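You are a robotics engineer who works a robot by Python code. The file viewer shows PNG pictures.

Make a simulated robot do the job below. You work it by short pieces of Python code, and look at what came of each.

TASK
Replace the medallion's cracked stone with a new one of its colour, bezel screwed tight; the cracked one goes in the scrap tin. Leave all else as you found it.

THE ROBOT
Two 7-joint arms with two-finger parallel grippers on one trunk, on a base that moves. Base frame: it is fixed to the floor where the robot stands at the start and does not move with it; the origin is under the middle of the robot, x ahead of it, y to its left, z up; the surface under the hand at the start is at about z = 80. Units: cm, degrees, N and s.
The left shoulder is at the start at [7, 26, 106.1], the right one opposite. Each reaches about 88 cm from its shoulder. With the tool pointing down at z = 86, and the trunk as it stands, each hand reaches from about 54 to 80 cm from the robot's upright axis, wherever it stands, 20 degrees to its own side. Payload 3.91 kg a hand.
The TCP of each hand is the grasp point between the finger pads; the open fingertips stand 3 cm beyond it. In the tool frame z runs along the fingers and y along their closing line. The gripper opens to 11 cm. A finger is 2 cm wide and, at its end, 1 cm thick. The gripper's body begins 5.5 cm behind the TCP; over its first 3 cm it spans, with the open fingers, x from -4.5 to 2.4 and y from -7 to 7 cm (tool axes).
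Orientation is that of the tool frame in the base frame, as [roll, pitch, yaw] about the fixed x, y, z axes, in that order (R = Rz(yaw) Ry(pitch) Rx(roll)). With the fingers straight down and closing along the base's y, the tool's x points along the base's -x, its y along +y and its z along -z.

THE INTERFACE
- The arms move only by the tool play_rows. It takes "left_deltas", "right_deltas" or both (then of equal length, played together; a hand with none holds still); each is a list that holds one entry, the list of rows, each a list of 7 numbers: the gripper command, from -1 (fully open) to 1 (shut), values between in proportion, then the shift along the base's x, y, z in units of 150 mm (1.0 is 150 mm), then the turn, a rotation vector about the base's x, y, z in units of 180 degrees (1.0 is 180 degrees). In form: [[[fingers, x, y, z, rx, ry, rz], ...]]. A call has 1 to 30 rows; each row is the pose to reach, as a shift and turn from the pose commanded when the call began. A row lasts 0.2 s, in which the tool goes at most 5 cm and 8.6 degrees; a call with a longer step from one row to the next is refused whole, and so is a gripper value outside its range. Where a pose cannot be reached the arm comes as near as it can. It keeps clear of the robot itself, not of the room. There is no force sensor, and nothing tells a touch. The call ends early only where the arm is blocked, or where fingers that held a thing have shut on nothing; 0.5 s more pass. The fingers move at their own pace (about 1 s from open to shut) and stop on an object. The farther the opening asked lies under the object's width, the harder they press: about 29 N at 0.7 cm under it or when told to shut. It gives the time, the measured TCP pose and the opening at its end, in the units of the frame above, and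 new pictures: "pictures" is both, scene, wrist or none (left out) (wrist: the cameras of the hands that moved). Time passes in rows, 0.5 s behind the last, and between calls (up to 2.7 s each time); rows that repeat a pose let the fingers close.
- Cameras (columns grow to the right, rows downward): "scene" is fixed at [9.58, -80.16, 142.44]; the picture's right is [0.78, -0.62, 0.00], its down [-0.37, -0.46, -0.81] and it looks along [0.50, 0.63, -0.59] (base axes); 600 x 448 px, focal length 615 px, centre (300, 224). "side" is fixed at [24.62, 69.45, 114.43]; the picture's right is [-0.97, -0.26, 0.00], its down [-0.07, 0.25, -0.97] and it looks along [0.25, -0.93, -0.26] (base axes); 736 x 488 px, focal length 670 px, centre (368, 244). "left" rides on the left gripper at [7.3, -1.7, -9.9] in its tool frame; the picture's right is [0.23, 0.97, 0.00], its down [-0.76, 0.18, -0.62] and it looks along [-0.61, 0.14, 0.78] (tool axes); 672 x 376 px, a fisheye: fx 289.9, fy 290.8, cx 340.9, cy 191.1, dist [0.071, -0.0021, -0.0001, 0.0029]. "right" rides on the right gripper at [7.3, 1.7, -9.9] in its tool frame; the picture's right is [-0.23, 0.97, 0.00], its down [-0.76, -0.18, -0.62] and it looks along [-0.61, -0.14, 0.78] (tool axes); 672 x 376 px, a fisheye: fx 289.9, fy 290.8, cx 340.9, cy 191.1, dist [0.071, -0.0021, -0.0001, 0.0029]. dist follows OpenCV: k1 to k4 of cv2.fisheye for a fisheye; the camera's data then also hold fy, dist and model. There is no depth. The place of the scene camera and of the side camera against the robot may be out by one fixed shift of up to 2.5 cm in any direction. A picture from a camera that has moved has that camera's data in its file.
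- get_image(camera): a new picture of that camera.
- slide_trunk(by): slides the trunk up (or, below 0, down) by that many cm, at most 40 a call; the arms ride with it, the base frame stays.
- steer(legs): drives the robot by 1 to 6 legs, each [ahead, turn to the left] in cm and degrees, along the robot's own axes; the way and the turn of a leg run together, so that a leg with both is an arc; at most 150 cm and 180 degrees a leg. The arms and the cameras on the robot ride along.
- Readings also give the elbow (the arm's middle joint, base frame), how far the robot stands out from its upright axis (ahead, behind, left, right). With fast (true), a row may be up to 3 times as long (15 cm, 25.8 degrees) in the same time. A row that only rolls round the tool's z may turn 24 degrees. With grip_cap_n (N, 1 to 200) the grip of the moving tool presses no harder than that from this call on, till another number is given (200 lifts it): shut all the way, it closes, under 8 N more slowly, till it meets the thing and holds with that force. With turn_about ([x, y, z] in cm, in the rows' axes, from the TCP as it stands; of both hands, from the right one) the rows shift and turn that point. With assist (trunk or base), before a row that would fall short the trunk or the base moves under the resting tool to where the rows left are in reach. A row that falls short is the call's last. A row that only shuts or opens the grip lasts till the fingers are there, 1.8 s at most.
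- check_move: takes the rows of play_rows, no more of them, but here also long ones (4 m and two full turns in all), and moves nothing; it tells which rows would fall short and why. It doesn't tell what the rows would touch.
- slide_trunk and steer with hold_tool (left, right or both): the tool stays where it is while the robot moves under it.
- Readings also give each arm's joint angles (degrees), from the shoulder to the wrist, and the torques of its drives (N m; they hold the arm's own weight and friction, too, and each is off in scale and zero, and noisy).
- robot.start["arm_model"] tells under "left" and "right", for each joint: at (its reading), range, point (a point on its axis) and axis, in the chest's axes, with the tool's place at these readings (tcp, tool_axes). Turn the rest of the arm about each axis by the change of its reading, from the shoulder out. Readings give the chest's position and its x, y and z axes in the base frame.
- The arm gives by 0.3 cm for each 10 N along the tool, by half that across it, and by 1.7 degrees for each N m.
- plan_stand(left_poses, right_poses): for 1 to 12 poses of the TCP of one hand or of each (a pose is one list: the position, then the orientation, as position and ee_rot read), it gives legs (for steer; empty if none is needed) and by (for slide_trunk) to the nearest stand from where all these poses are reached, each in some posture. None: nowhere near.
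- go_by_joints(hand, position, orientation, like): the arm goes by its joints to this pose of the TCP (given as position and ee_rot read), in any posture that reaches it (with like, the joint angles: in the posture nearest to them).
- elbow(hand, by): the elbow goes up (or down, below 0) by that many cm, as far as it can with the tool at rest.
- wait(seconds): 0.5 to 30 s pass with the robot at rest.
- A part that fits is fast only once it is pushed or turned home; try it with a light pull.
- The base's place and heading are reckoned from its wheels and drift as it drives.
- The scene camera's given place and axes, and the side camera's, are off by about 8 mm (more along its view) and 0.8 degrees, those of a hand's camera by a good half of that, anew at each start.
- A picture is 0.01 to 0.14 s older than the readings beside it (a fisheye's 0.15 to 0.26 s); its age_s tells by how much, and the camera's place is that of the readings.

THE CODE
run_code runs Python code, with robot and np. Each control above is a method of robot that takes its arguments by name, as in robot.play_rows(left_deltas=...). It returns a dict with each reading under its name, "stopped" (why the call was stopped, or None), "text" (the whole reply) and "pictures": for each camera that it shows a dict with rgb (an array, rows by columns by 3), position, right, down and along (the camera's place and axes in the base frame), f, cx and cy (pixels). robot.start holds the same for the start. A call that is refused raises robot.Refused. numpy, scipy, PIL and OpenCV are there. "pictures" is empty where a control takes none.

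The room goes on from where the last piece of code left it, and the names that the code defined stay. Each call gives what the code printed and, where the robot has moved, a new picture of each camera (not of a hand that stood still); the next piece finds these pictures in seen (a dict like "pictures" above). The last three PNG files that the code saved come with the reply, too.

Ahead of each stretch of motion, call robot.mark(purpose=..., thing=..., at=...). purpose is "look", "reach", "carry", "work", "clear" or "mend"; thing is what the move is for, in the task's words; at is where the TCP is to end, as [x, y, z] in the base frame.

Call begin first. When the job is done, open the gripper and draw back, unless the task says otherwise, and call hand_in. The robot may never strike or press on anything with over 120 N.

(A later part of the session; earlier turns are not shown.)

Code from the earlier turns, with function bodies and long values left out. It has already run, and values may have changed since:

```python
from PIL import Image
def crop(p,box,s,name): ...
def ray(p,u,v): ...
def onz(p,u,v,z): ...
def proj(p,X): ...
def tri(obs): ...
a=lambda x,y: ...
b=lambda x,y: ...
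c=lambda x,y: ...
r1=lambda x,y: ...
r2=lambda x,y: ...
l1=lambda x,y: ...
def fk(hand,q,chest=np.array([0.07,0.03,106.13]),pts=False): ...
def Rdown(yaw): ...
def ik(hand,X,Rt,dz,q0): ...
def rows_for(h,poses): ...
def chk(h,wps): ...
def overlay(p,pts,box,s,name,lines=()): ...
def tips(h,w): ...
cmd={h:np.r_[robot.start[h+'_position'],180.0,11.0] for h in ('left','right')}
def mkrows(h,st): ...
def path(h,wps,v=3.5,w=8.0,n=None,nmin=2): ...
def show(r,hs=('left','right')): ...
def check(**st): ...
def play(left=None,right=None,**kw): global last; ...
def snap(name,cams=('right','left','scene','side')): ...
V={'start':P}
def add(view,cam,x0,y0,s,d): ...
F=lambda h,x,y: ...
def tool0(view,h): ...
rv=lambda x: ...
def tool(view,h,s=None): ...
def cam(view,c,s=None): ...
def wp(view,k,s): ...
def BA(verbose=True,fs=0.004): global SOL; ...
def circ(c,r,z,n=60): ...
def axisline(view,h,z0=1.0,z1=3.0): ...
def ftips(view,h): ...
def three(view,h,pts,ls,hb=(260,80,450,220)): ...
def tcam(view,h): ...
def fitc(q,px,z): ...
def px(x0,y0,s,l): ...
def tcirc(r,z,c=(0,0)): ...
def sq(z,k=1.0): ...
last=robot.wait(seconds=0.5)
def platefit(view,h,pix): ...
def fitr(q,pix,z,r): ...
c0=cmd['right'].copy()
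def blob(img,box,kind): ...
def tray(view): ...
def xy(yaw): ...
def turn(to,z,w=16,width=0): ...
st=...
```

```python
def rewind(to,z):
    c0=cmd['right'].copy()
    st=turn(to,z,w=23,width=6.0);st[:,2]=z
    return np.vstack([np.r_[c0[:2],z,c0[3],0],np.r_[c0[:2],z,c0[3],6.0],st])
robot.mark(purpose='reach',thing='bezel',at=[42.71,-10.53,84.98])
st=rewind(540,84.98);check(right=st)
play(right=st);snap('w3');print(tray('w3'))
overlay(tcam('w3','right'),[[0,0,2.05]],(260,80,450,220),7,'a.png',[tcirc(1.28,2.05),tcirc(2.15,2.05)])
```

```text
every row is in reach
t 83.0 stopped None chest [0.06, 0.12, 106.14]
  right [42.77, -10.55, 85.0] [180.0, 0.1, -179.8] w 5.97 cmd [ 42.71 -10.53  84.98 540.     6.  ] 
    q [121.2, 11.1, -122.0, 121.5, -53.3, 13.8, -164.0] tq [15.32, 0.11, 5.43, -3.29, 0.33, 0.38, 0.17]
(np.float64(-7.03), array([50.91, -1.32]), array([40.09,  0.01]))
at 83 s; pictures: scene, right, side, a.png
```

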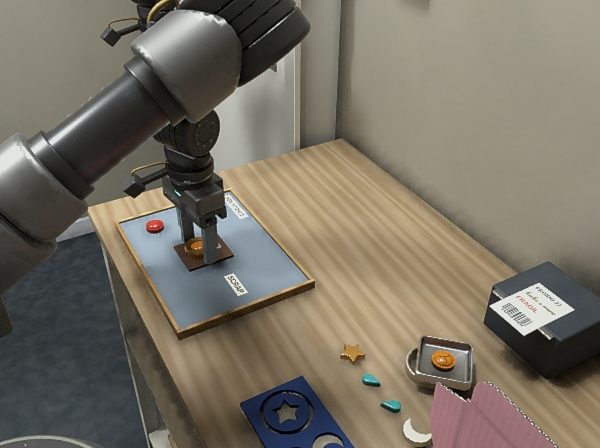

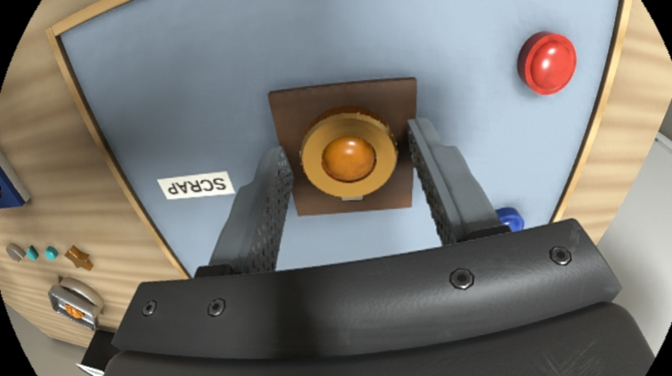

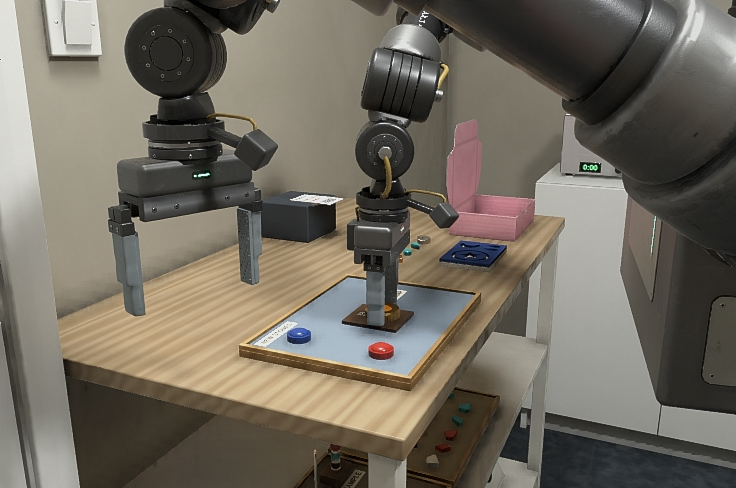

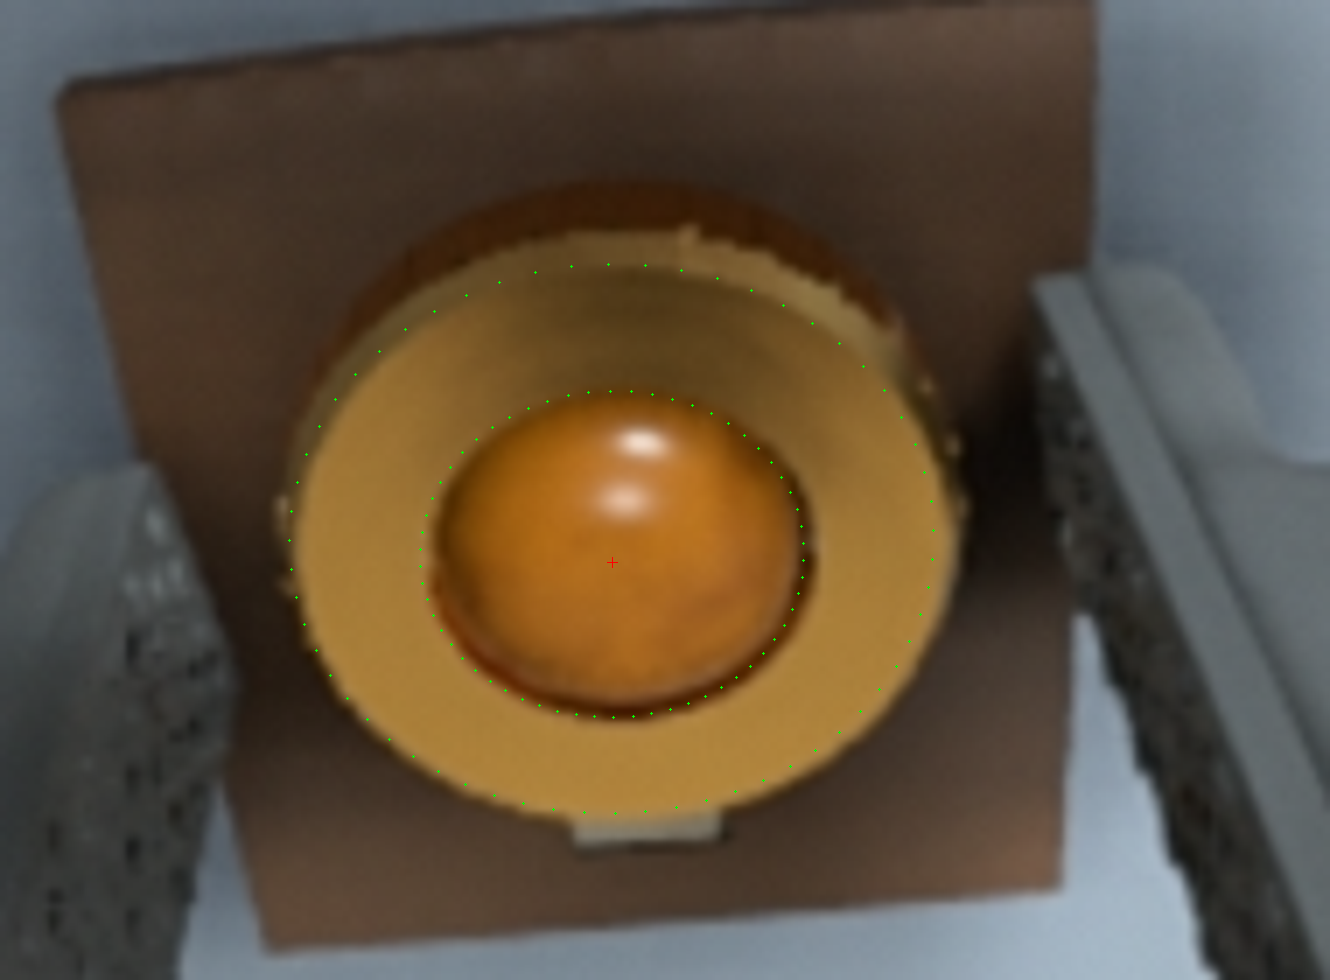

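```python
robot.mark(purpose='work',thing='bezel',at=[42.66,-10.56,84.7])
c0=cmd['right'].copy()
st=turn(290,84.72);st[:,2]=np.minimum(st[:,2],np.interp(np.arange(len(st)),[0,2,len(st)-1],[84.9,84.79,84.72]))
play(right=np.vstack([np.r_[c0[:4],0],st]),grip_cap_n=18);snap('w4');print(tray('w4'))
ref=tray('w3')[2]
def tight(v): return np.linalg.norm(tray(v)[2]-ref)>0.35 or last['right_joint torques'][6]>0.5
v='w4'
for i,yw in enumerate((264,239,214)):
    if tight(v): break
    play(right=turn(yw,84.71-.007*i,w=12));v='w5_%d'%i;snap(v);print(tray(v))
three(v,'right',[],[])
```

```text
t 88.1 stopped None chest [0.02, -0.1, 106.2]
  right [42.79, -10.53, 84.99] [-179.9, -0.3, -69.9] w 4.45 cmd [ 42.74 -10.57  84.72 290.     0.  ] 
    q [113.7, 14.3, -111.2, 120.7, -65.9, 12.3, 84.6] tq [14.65, -0.8, 5.7, -2.42, 0.44, 0.16, 0.26]
(np.float64(-7.23), array([50.9 , -1.34]), array([40.09,  0.03]))
t 89.3 stopped None chest [0.01, -0.0, 106.12]
  right [42.77, -10.55, 84.98] [-179.8, 0.0, -96.1] w 4.45 cmd [ 42.71 -10.57  84.71 264.     0.  ] 
    q [113.2, 14.8, -110.2, 120.8, -66.7, 12.2, 110.6] tq [14.13, -2.03, 5.68, -2.4, 0.21, 0.09, 0.22]
(np.float64(-7.08), array([50.9 , -1.33]), array([40.1 ,  0.01]))
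t 90.3 stopped None chest [0.05, 0.02, 106.13]
  right [42.74, -10.54, 84.97] [-179.8, 0.2, -120.9] w 4.45 cmd [ 42.69 -10.56  84.7  239.     0.  ] 
    q [112.0, 15.1, -108.5, 120.9, -68.6, 11.8, 135.4] tq [14.35, -0.59, 5.36, -2.04, 0.07, 0.45, 0.3]
(np.float64(-7.11), array([50.9 , -1.35]), array([40.09, -0.01]))
t 91.6 stopped None chest [0.09, 0.14, 106.2]
  right [42.72, -10.53, 84.96] [-179.9, 0.3, -145.9] w 4.45 cmd [ 42.66 -10.56  84.7  214.     0.  ] 
    q [111.4, 15.3, -107.8, 121.0, -69.3, 11.3, 160.5] tq [13.84, -1.14, 5.62, -1.51, 0.25, 0.54, 0.22]
(np.float64(-7.08), array([50.9 , -1.36]), array([40.09, -0.02]))
at 92 s; pictures: scene, right, side, a.png, b.png, c.png
```

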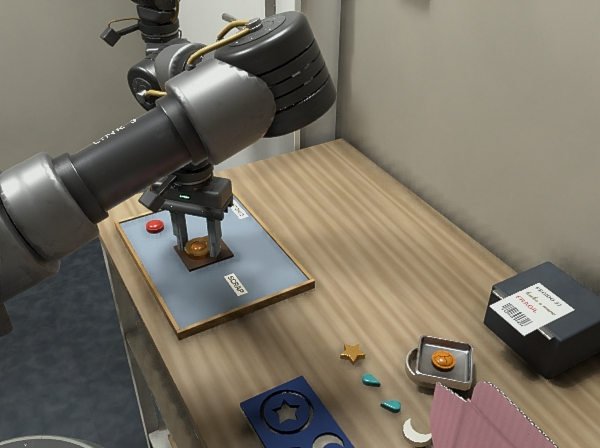

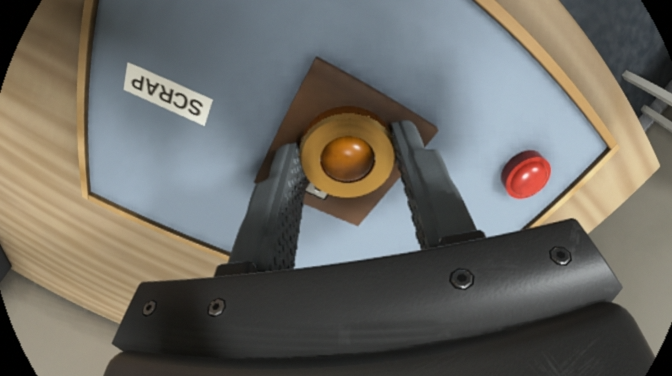

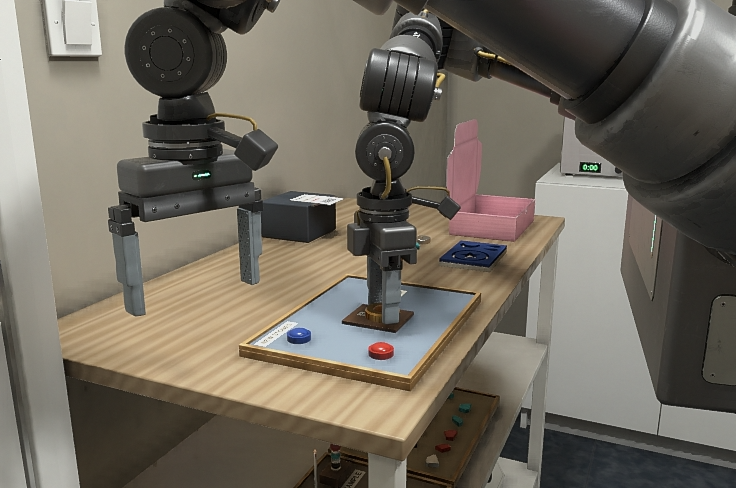

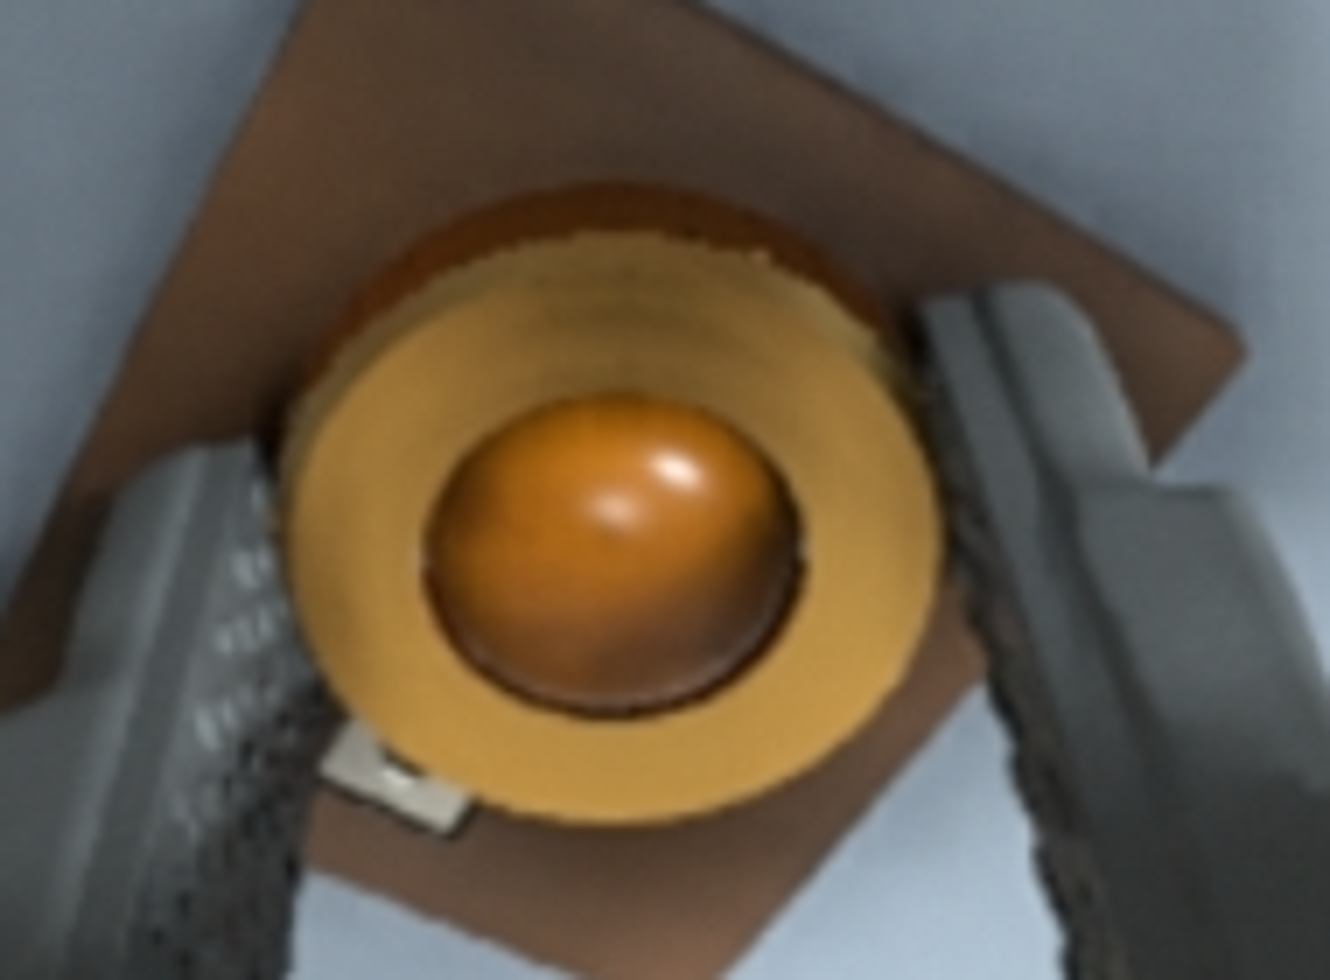

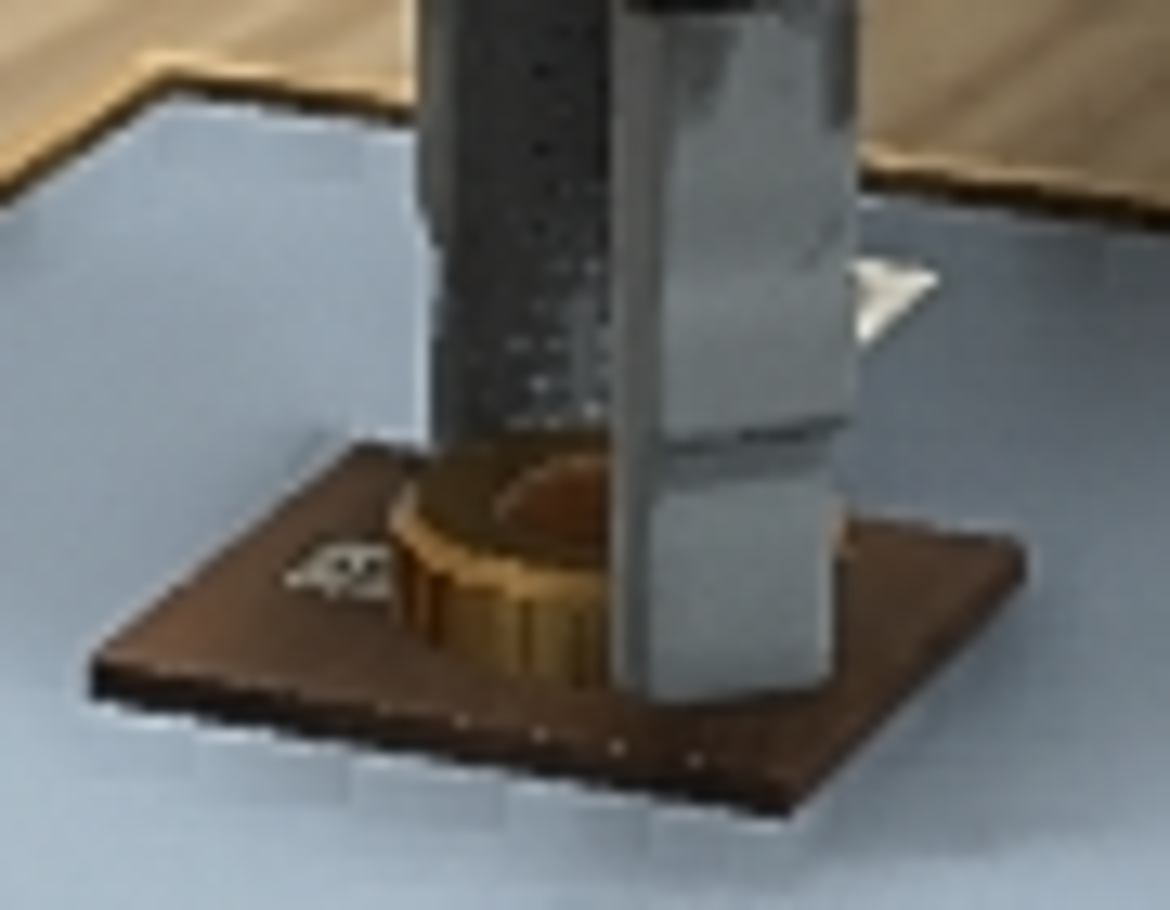

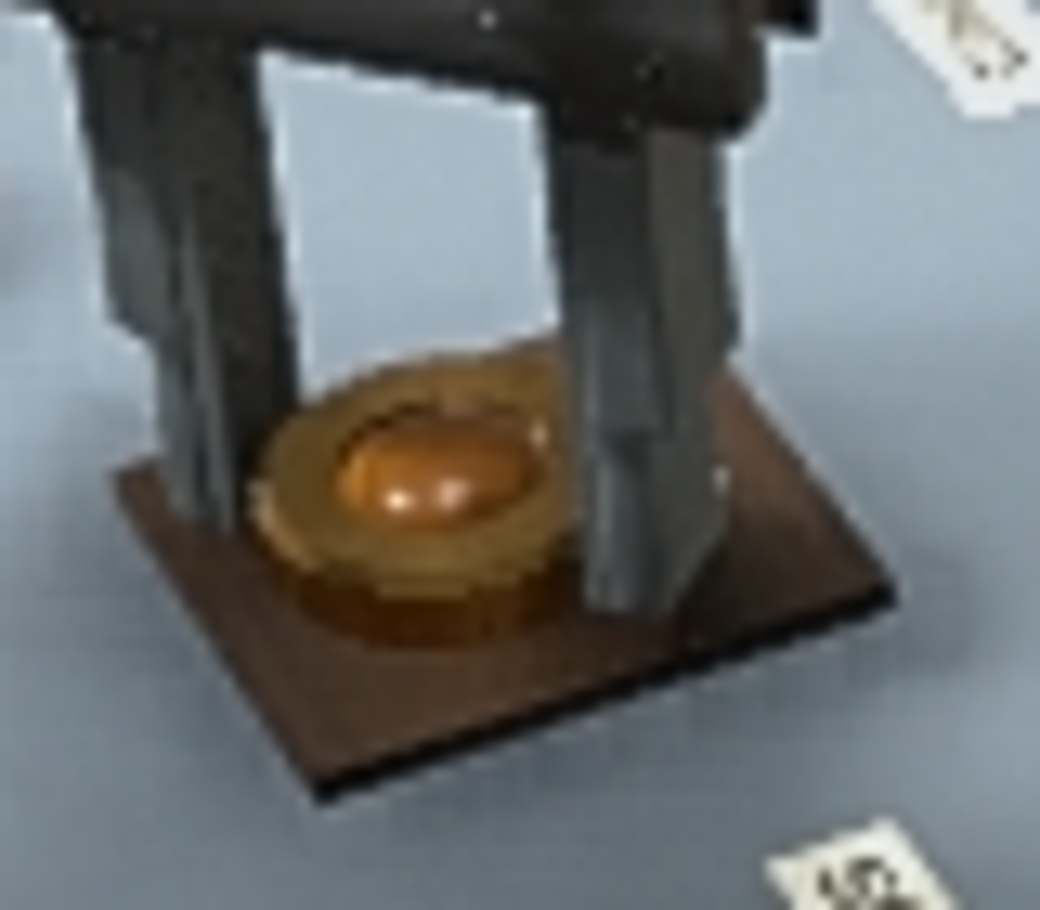

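```python
def strip(views,name,box=(295,100,400,145),s=10):
    ims=[Image.fromarray(V[v]['right']['rgb']).crop(box).resize(((box[2]-box[0])*s,(box[3]-box[1])*s),Image.BICUBIC) for v in views]
    im=Image.new('RGB',(ims[0].width,ims[0].height*len(ims)))
    for i,m in enumerate(ims): im.paste(m,(0,i*m.height))
    im.save(name)
strip(['w4','w5_0','w5_1','w5_2'],'b.png',s=8)
robot.mark(purpose='reach',thing='bezel',at=[42.8,-10.57,84.9])
st=rewind(365,84.9)
play(right=st);snap('w6');print(tray('w6'))
overlay(tcam('w6','right'),[[0,0,2.05]],(260,80,450,220),7,'a.png',[tcirc(1.28,2.05),tcirc(2.15,2.05)])
```

```text
t 94.6 stopped None chest [-0.11, 0.04, 106.16]
  right [42.96, -10.62, 84.95] [179.8, 0.0, 5.3] w 5.94 cmd [ 42.8  -10.57  84.9  365.     6.  ] 
    q [115.7, 13.7, -113.9, 120.8, -62.8, 13.0, 9.7] tq [15.64, -1.27, 5.79, -3.26, 0.24, 0.36, 0.24]
(np.float64(-7.08), array([50.91, -1.33]), array([40.08,  0.02]))
at 95 s; pictures: scene, right, side, b.png, a.png
```

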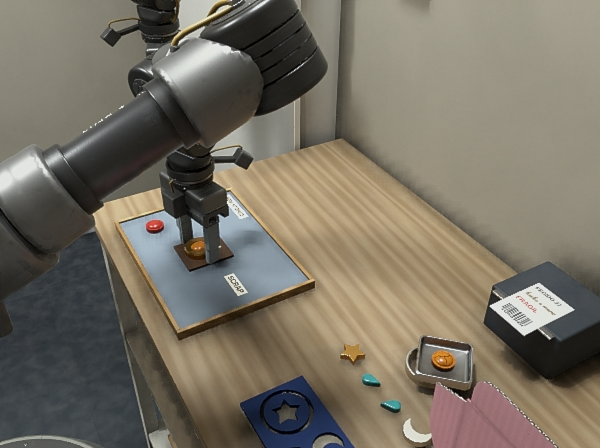

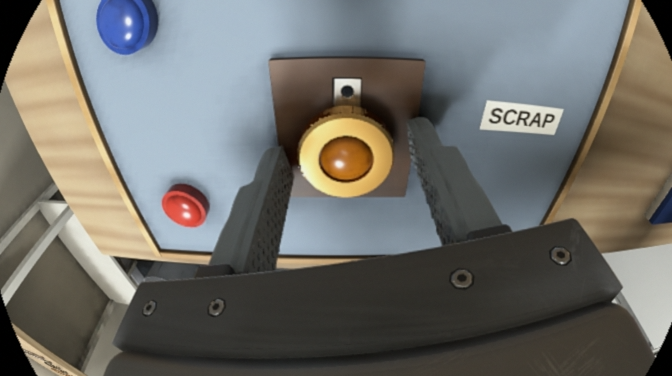

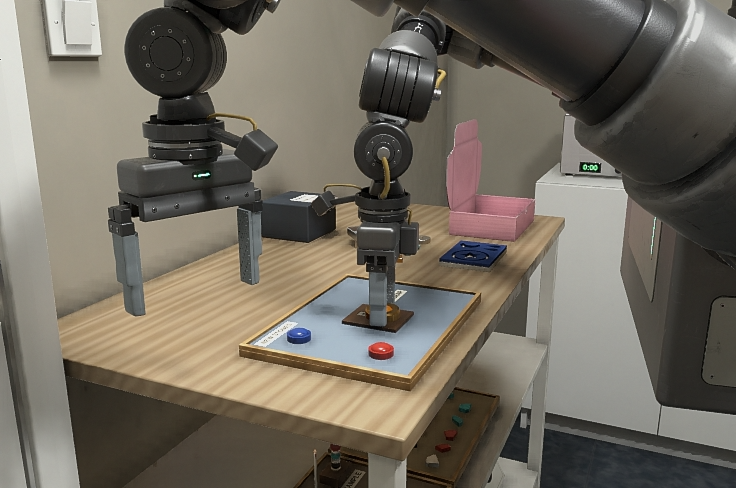

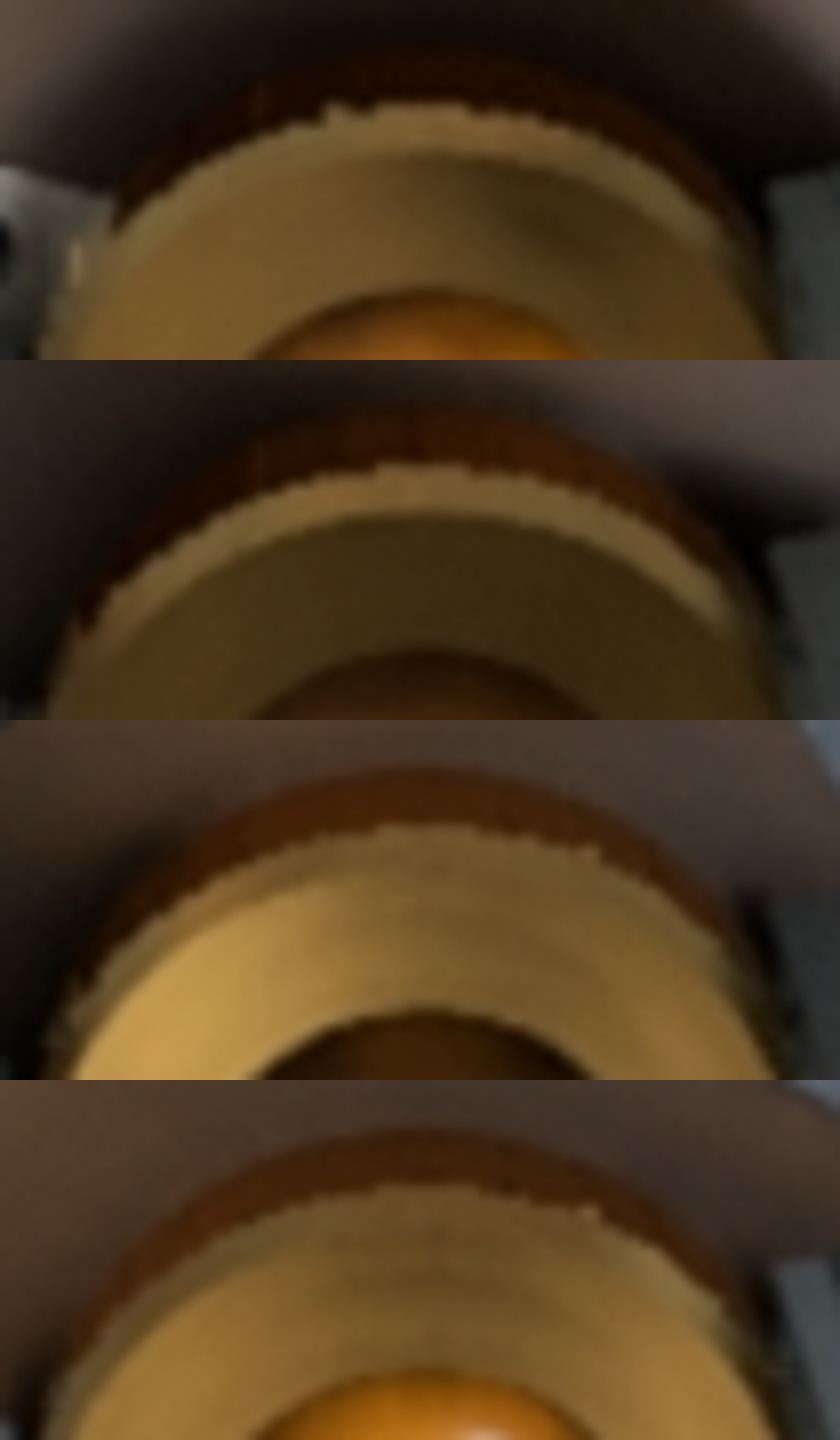

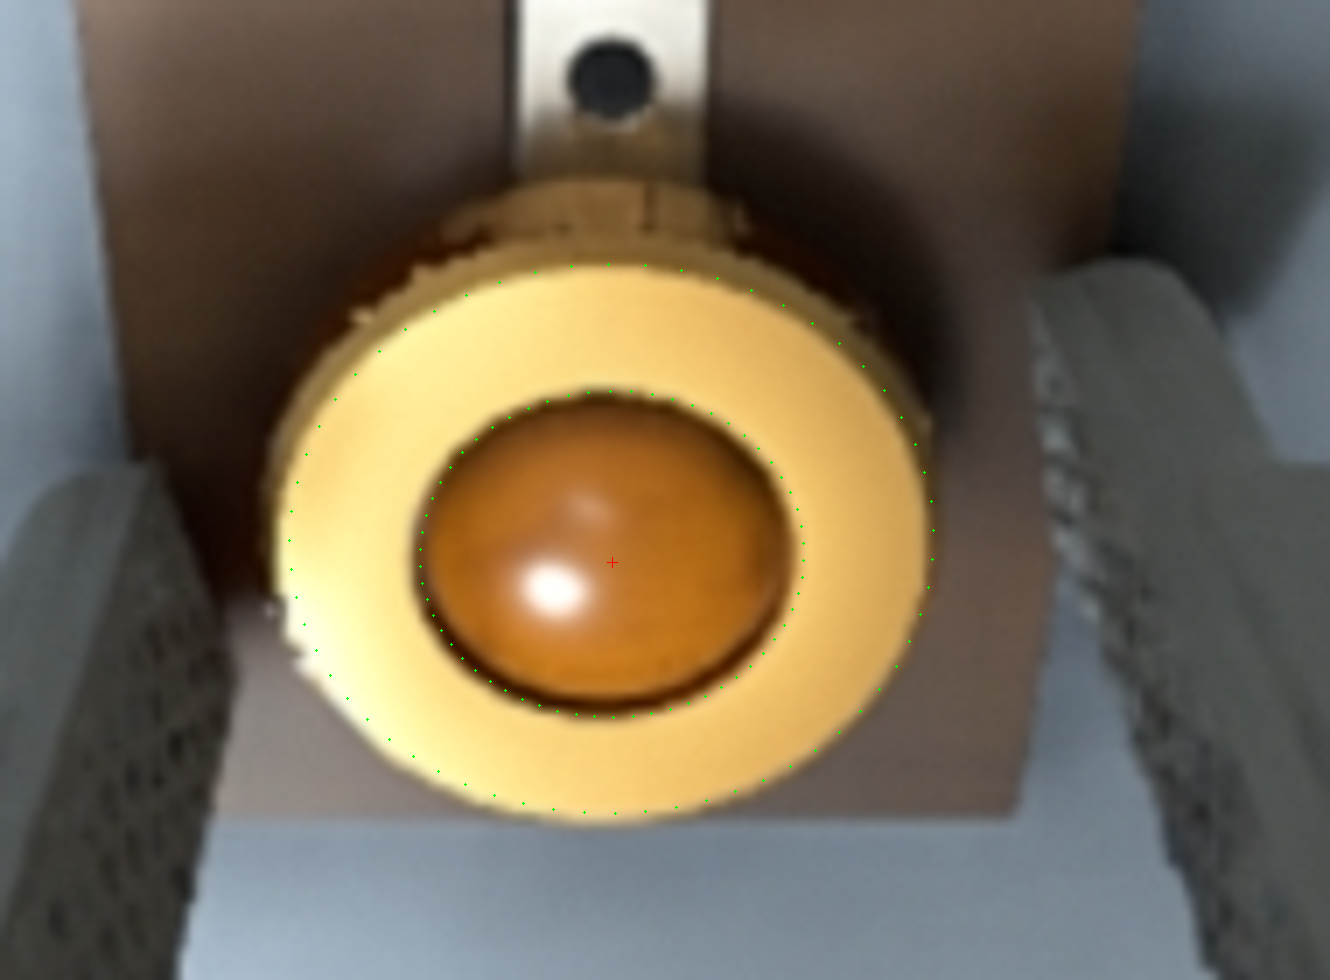

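```python
robot.mark(purpose='work',thing='bezel',at=[42.78,-10.55,84.66])
c0=cmd['right'].copy()
yw=365
for i in range(8):
    yw-=18
    st=turn(yw,84.66,w=8)
    if i==0: st=np.vstack([np.r_[c0[:4],0],st])
    play(right=st);v='w7_%d'%i;snap(v);print(tray(v))
    if tight(v): break
three(v,'right',[],[])
```

```text
t 96.5 stopped None chest [-0.01, 0.02, 106.17]
  right [42.99, -10.64, 84.92] [-179.8, -0.2, -13.0] w 4.5 cmd [ 42.8  -10.58  84.66 347.     0.  ] 
    q [115.3, 14.0, -113.7, 120.9, -62.9, 12.4, 27.8] tq [13.9, -1.69, 5.21, -2.43, 0.02, 0.26, 0.24]
(np.float64(-7.06), array([50.91, -1.32]), array([40.09,  0.02]))
t 97.6 stopped None chest [-0.0, 0.04, 106.17]
  right [42.97, -10.65, 84.92] [-179.7, -0.3, -31.1] w 4.5 cmd [ 42.78 -10.58  84.66 329.     0.  ] 
    q [114.5, 14.3, -112.4, 121.0, -64.4, 12.1, 45.7] tq [13.77, -0.65, 5.66, -2.37, 0.23, 0.24, 0.2]
(np.float64(-7.11), array([50.9 , -1.34]), array([40.08,  0.01]))
t 98.6 stopped None chest [-0.0, 0.05, 106.16]
  right [42.95, -10.63, 84.91] [-179.8, 0.0, -48.8] w 4.5 cmd [ 42.76 -10.57  84.66 311.     0.  ] 
    q [114.4, 14.4, -112.3, 120.9, -64.4, 12.3, 63.5] tq [13.87, -1.28, 5.64, -2.76, 0.25, 0.33, 0.17]
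(np.float64(-7.28), array([50.89, -1.36]), array([40.09,  0.02]))
t 99.6 stopped None chest [0.02, 0.05, 106.16]
  right [42.92, -10.62, 84.91] [-179.6, 0.0, -66.5] w 4.5 cmd [ 42.74 -10.57  84.66 293.     0.  ] 
    q [113.6, 14.7, -111.0, 121.0, -65.8, 11.9, 81.3] tq [13.6, -1.4, 4.83, -2.05, -0.2, 0.68, 0.29]
(np.float64(-7.13), array([50.9 , -1.35]), array([40.09,  0.  ]))
t 100.8 stopped None chest [0.01, 0.03, 106.15]
  right [42.85, -10.62, 84.76] [-179.9, 0.0, -84.8] w 4.44 cmd [ 42.73 -10.57  84.66 275.     0.  ] 
    q [113.2, 14.6, -110.8, 120.8, -66.1, 11.9, 99.4] tq [14.41, -1.11, 5.86, -2.31, 0.0, 0.36, 0.4]
(np.float64(-7.03), array([50.9 , -1.34]), array([40.08, -0.  ]))
t 102.0 stopped None chest [0.04, 0.05, 106.15]
  right [42.82, -10.64, 84.72] [-179.9, 0.1, -102.4] w 4.47 cmd [ 42.71 -10.57  84.66 257.     0.  ] 
    q [112.4, 15.0, -109.7, 120.9, -67.4, 11.6, 116.9] tq [14.55, -0.84, 5.68, -1.58, 0.02, 0.72, 0.58]
(np.float64(-7.06), array([50.89, -1.29]), array([40.09,  0.04]))
at 102 s; pictures: scene, right, side, a.png, b.png, c.png
```

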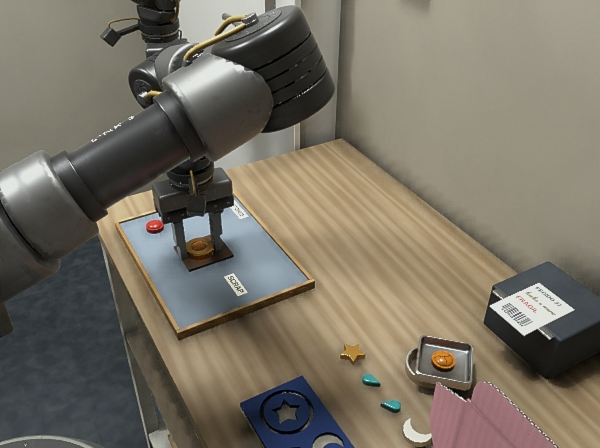

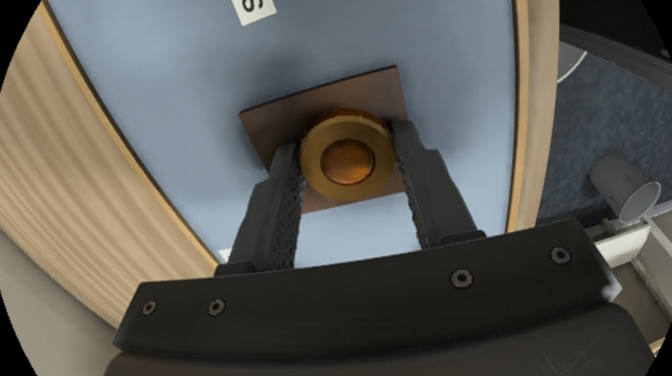

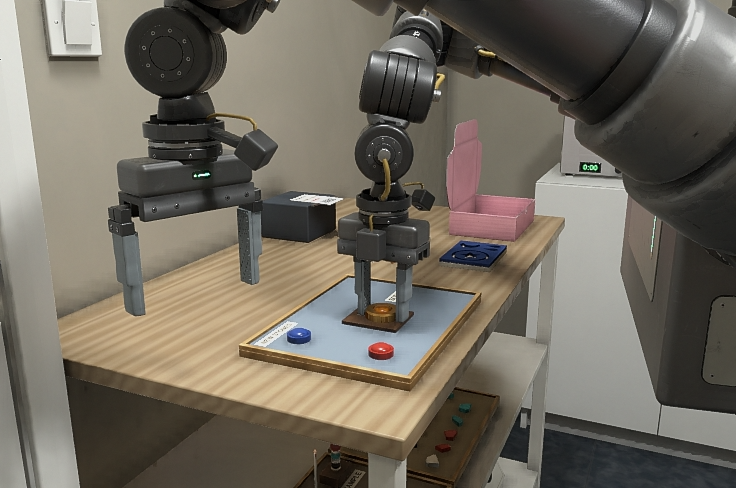

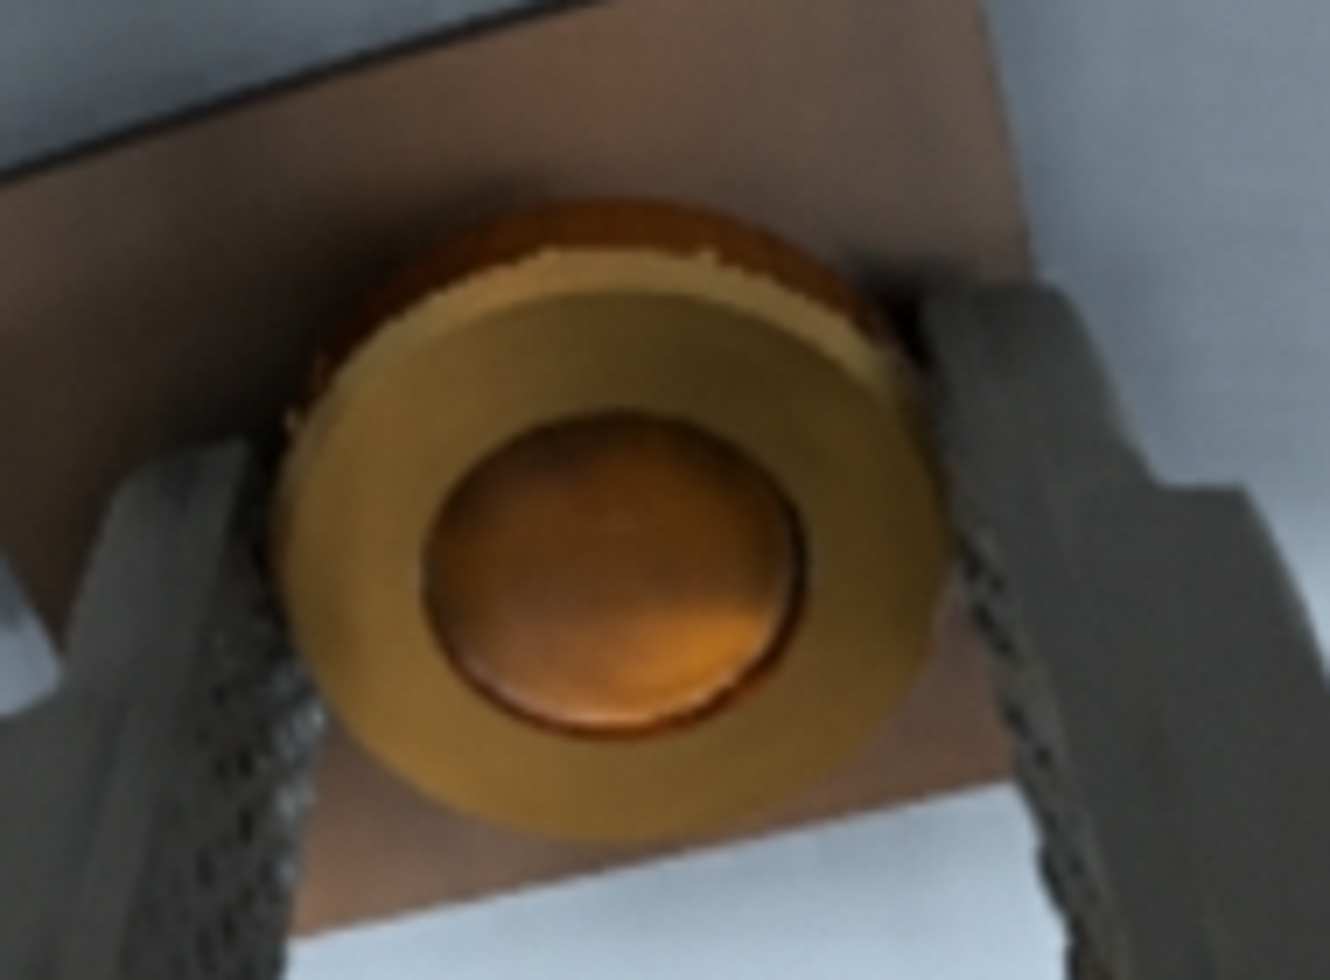

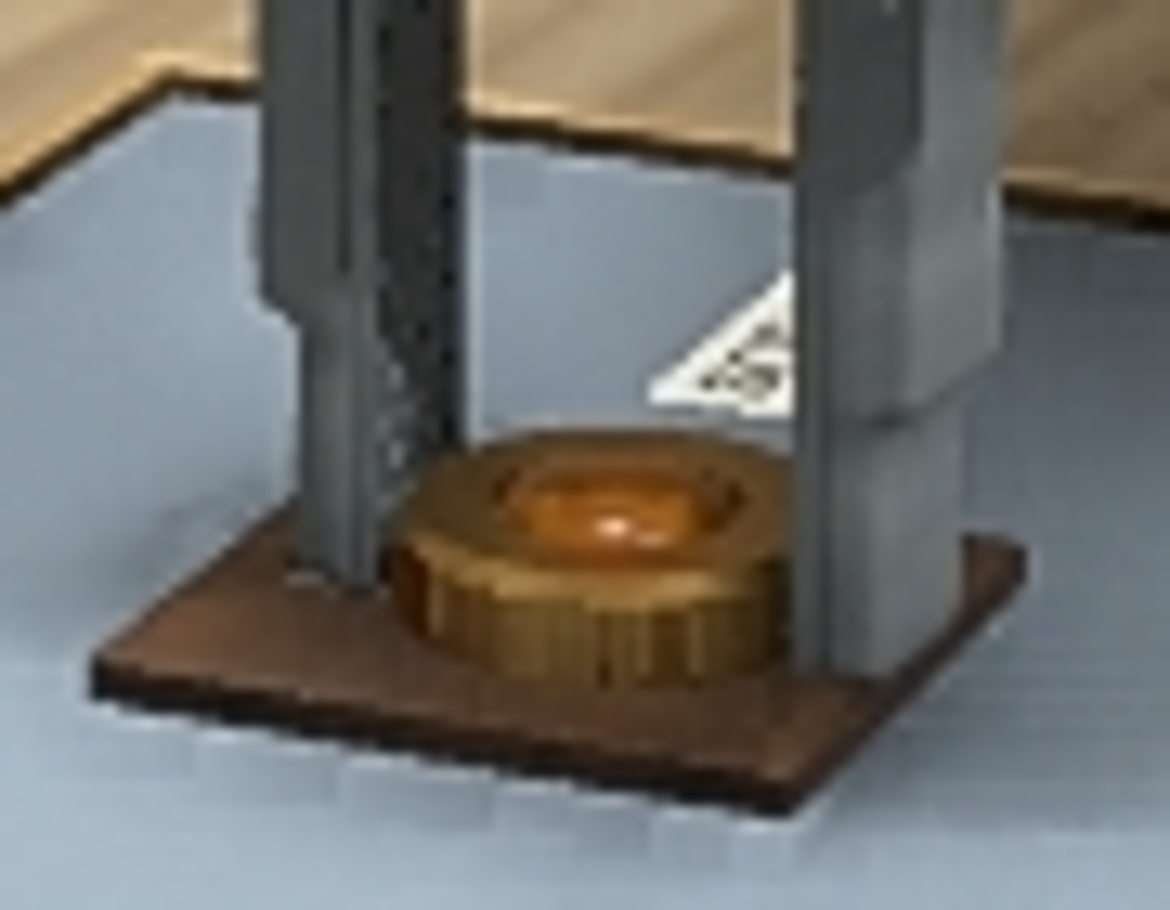

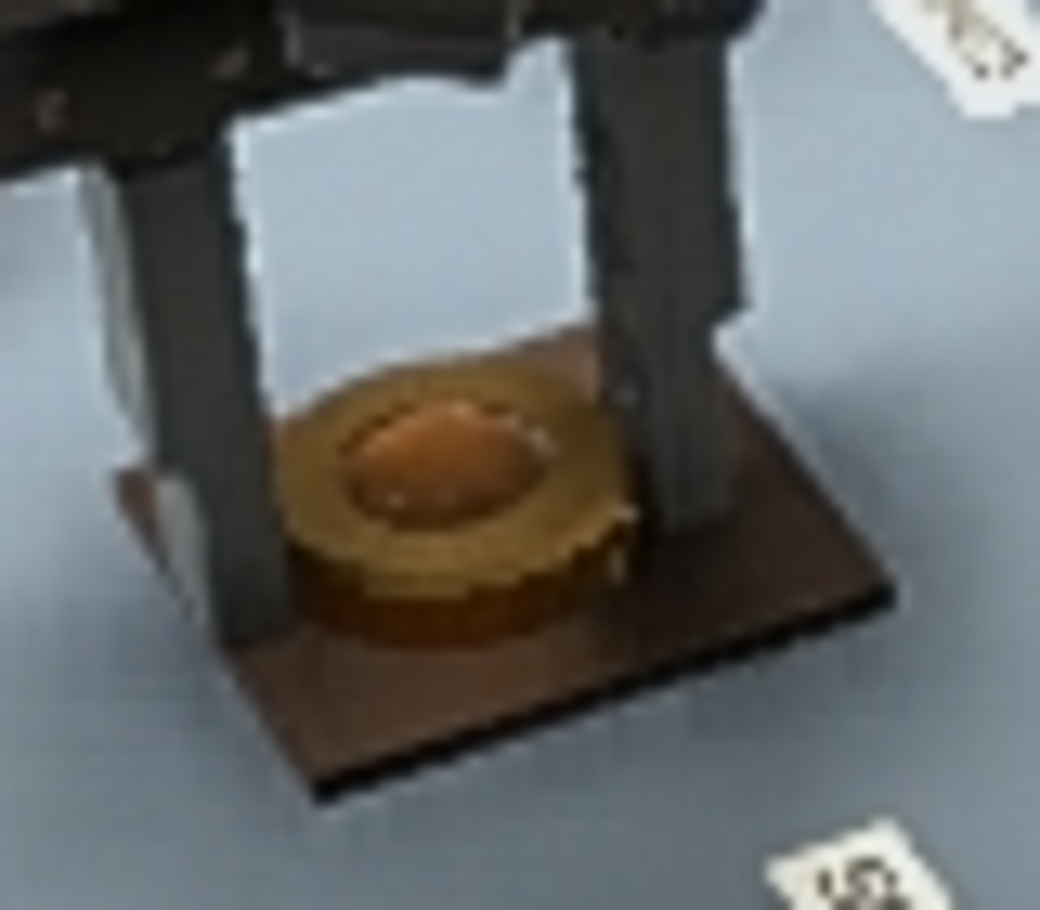

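```python
strip(['w7_2','w7_3','w7_4','w7_5'],'a.png',s=8)
def strip2(views,name,c_='side',box=(355,298,410,328),s=14):
    ims=[Image.fromarray(V[v][c_]['rgb']).crop(box).resize(((box[2]-box[0])*s,(box[3]-box[1])*s),Image.BICUBIC) for v in views]
    im=Image.new('RGB',(ims[0].width*2,ims[0].height*((len(ims)+1)//2)))
    for i,m in enumerate(ims): im.paste(m,(i%2*m.width,i//2*m.height))
    im.save(name)
strip2(['w7_2','w7_3','w7_4','w7_5','start','g3'],'b.png')
```

```text
at 102 s; pictures: a.png, b.png
```

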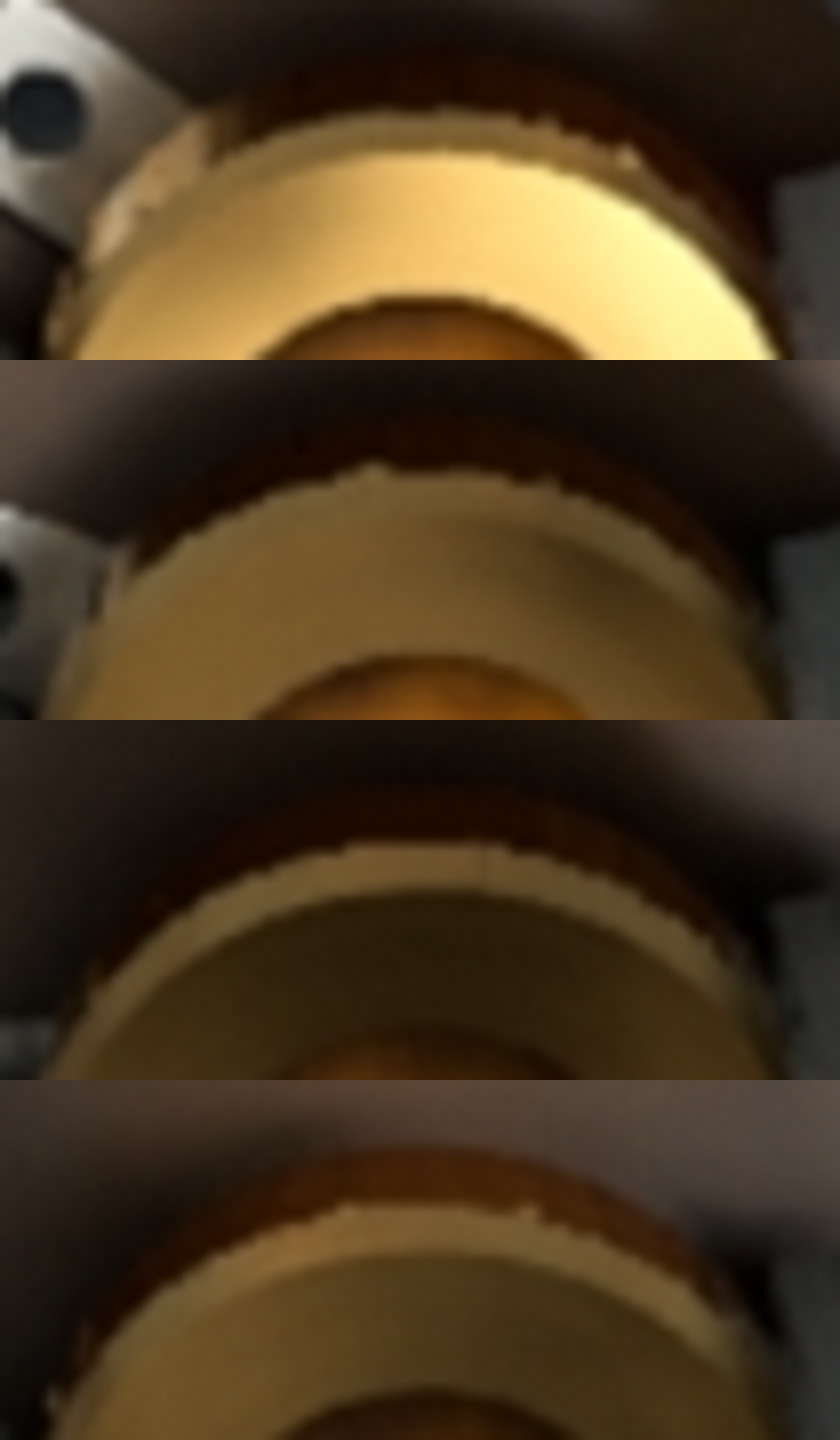

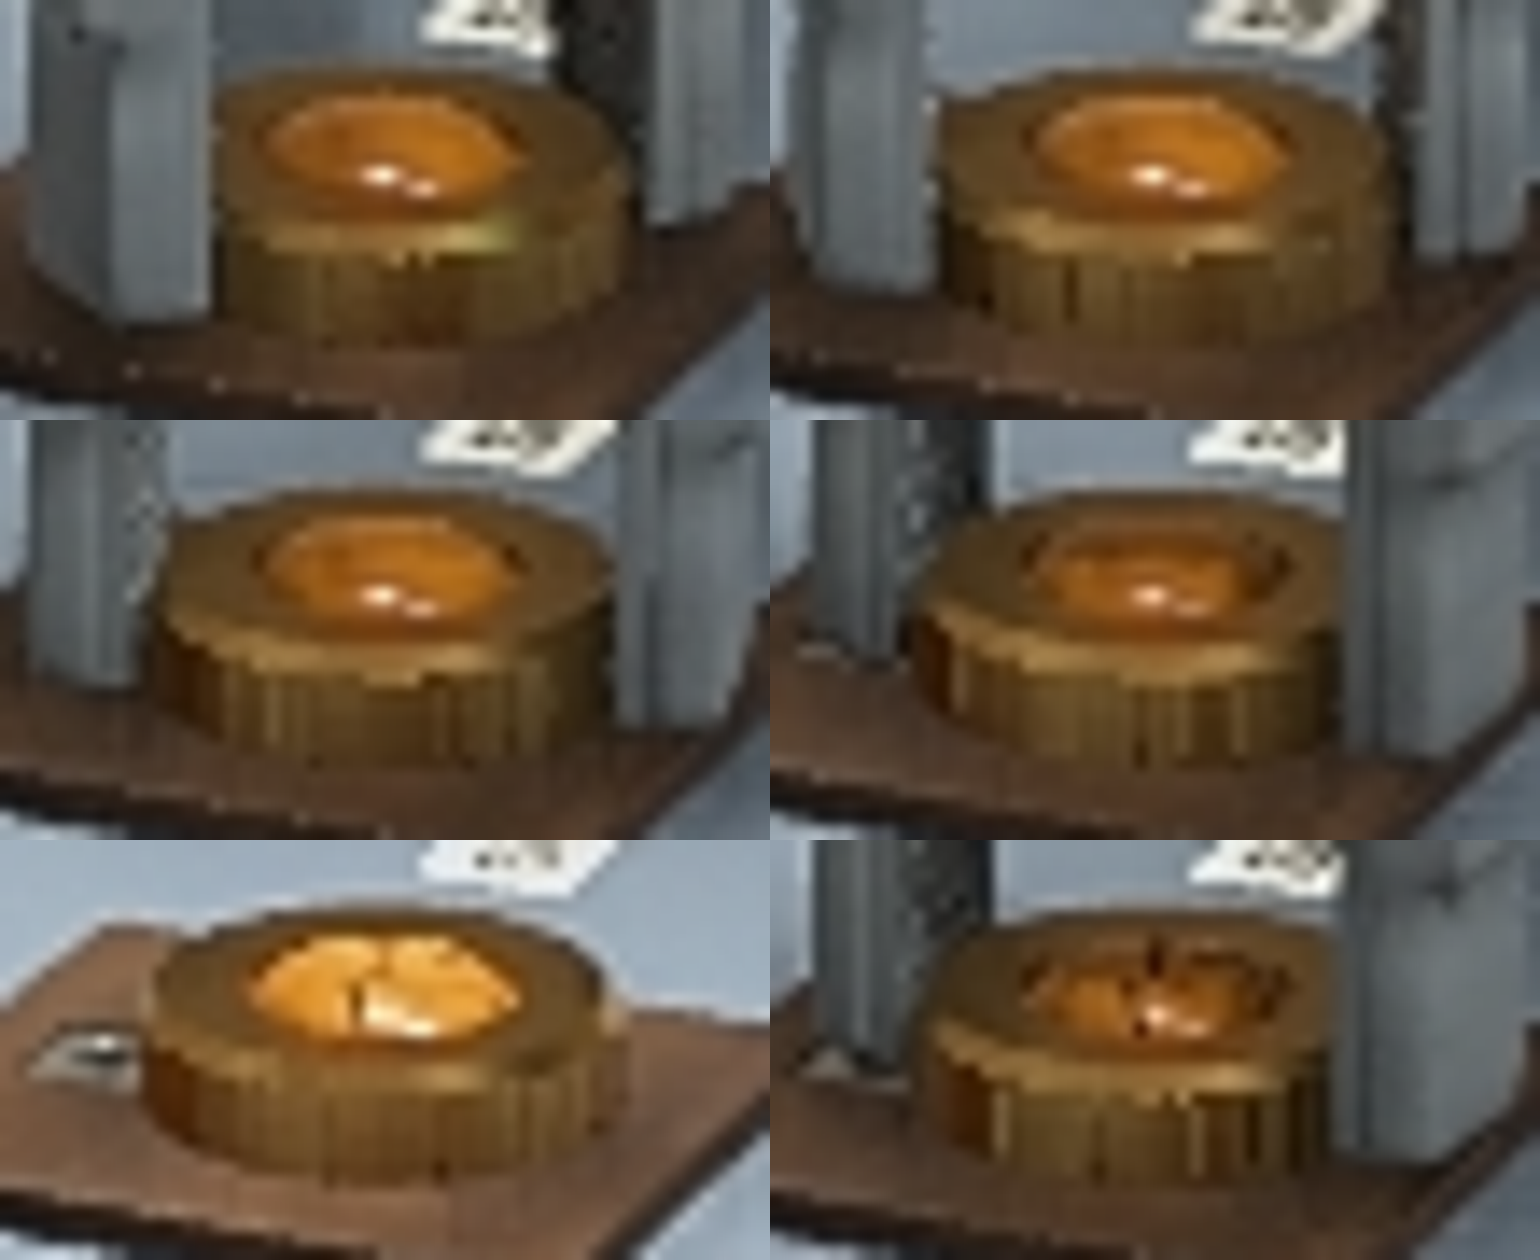

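```python
c0=cmd['right'].copy()
play(right=[np.r_[c0[:3],a_,0] for a_ in (257,255,252,249.5,248)],grip_cap_n=200);snap('w8');print(tray('w8'))
three('w8','right',[],[])
```

```text
t 103.2 stopped None chest [0.03, 0.03, 106.14]
  right [42.81, -10.62, 84.72] [180.0, -0.1, -111.0] w 4.42 cmd [ 42.71 -10.57  84.66 248.     0.  ] 
    q [112.0, 15.0, -109.0, 120.8, -68.1, 11.7, 125.5] tq [16.61, -0.29, 6.35, -2.87, -0.01, 0.36, 0.68]
(np.float64(-8.2), array([51.  , -1.43]), array([40.24,  0.12]))
at 103 s; pictures: scene, right, side, a.png, b.png, c.png
```

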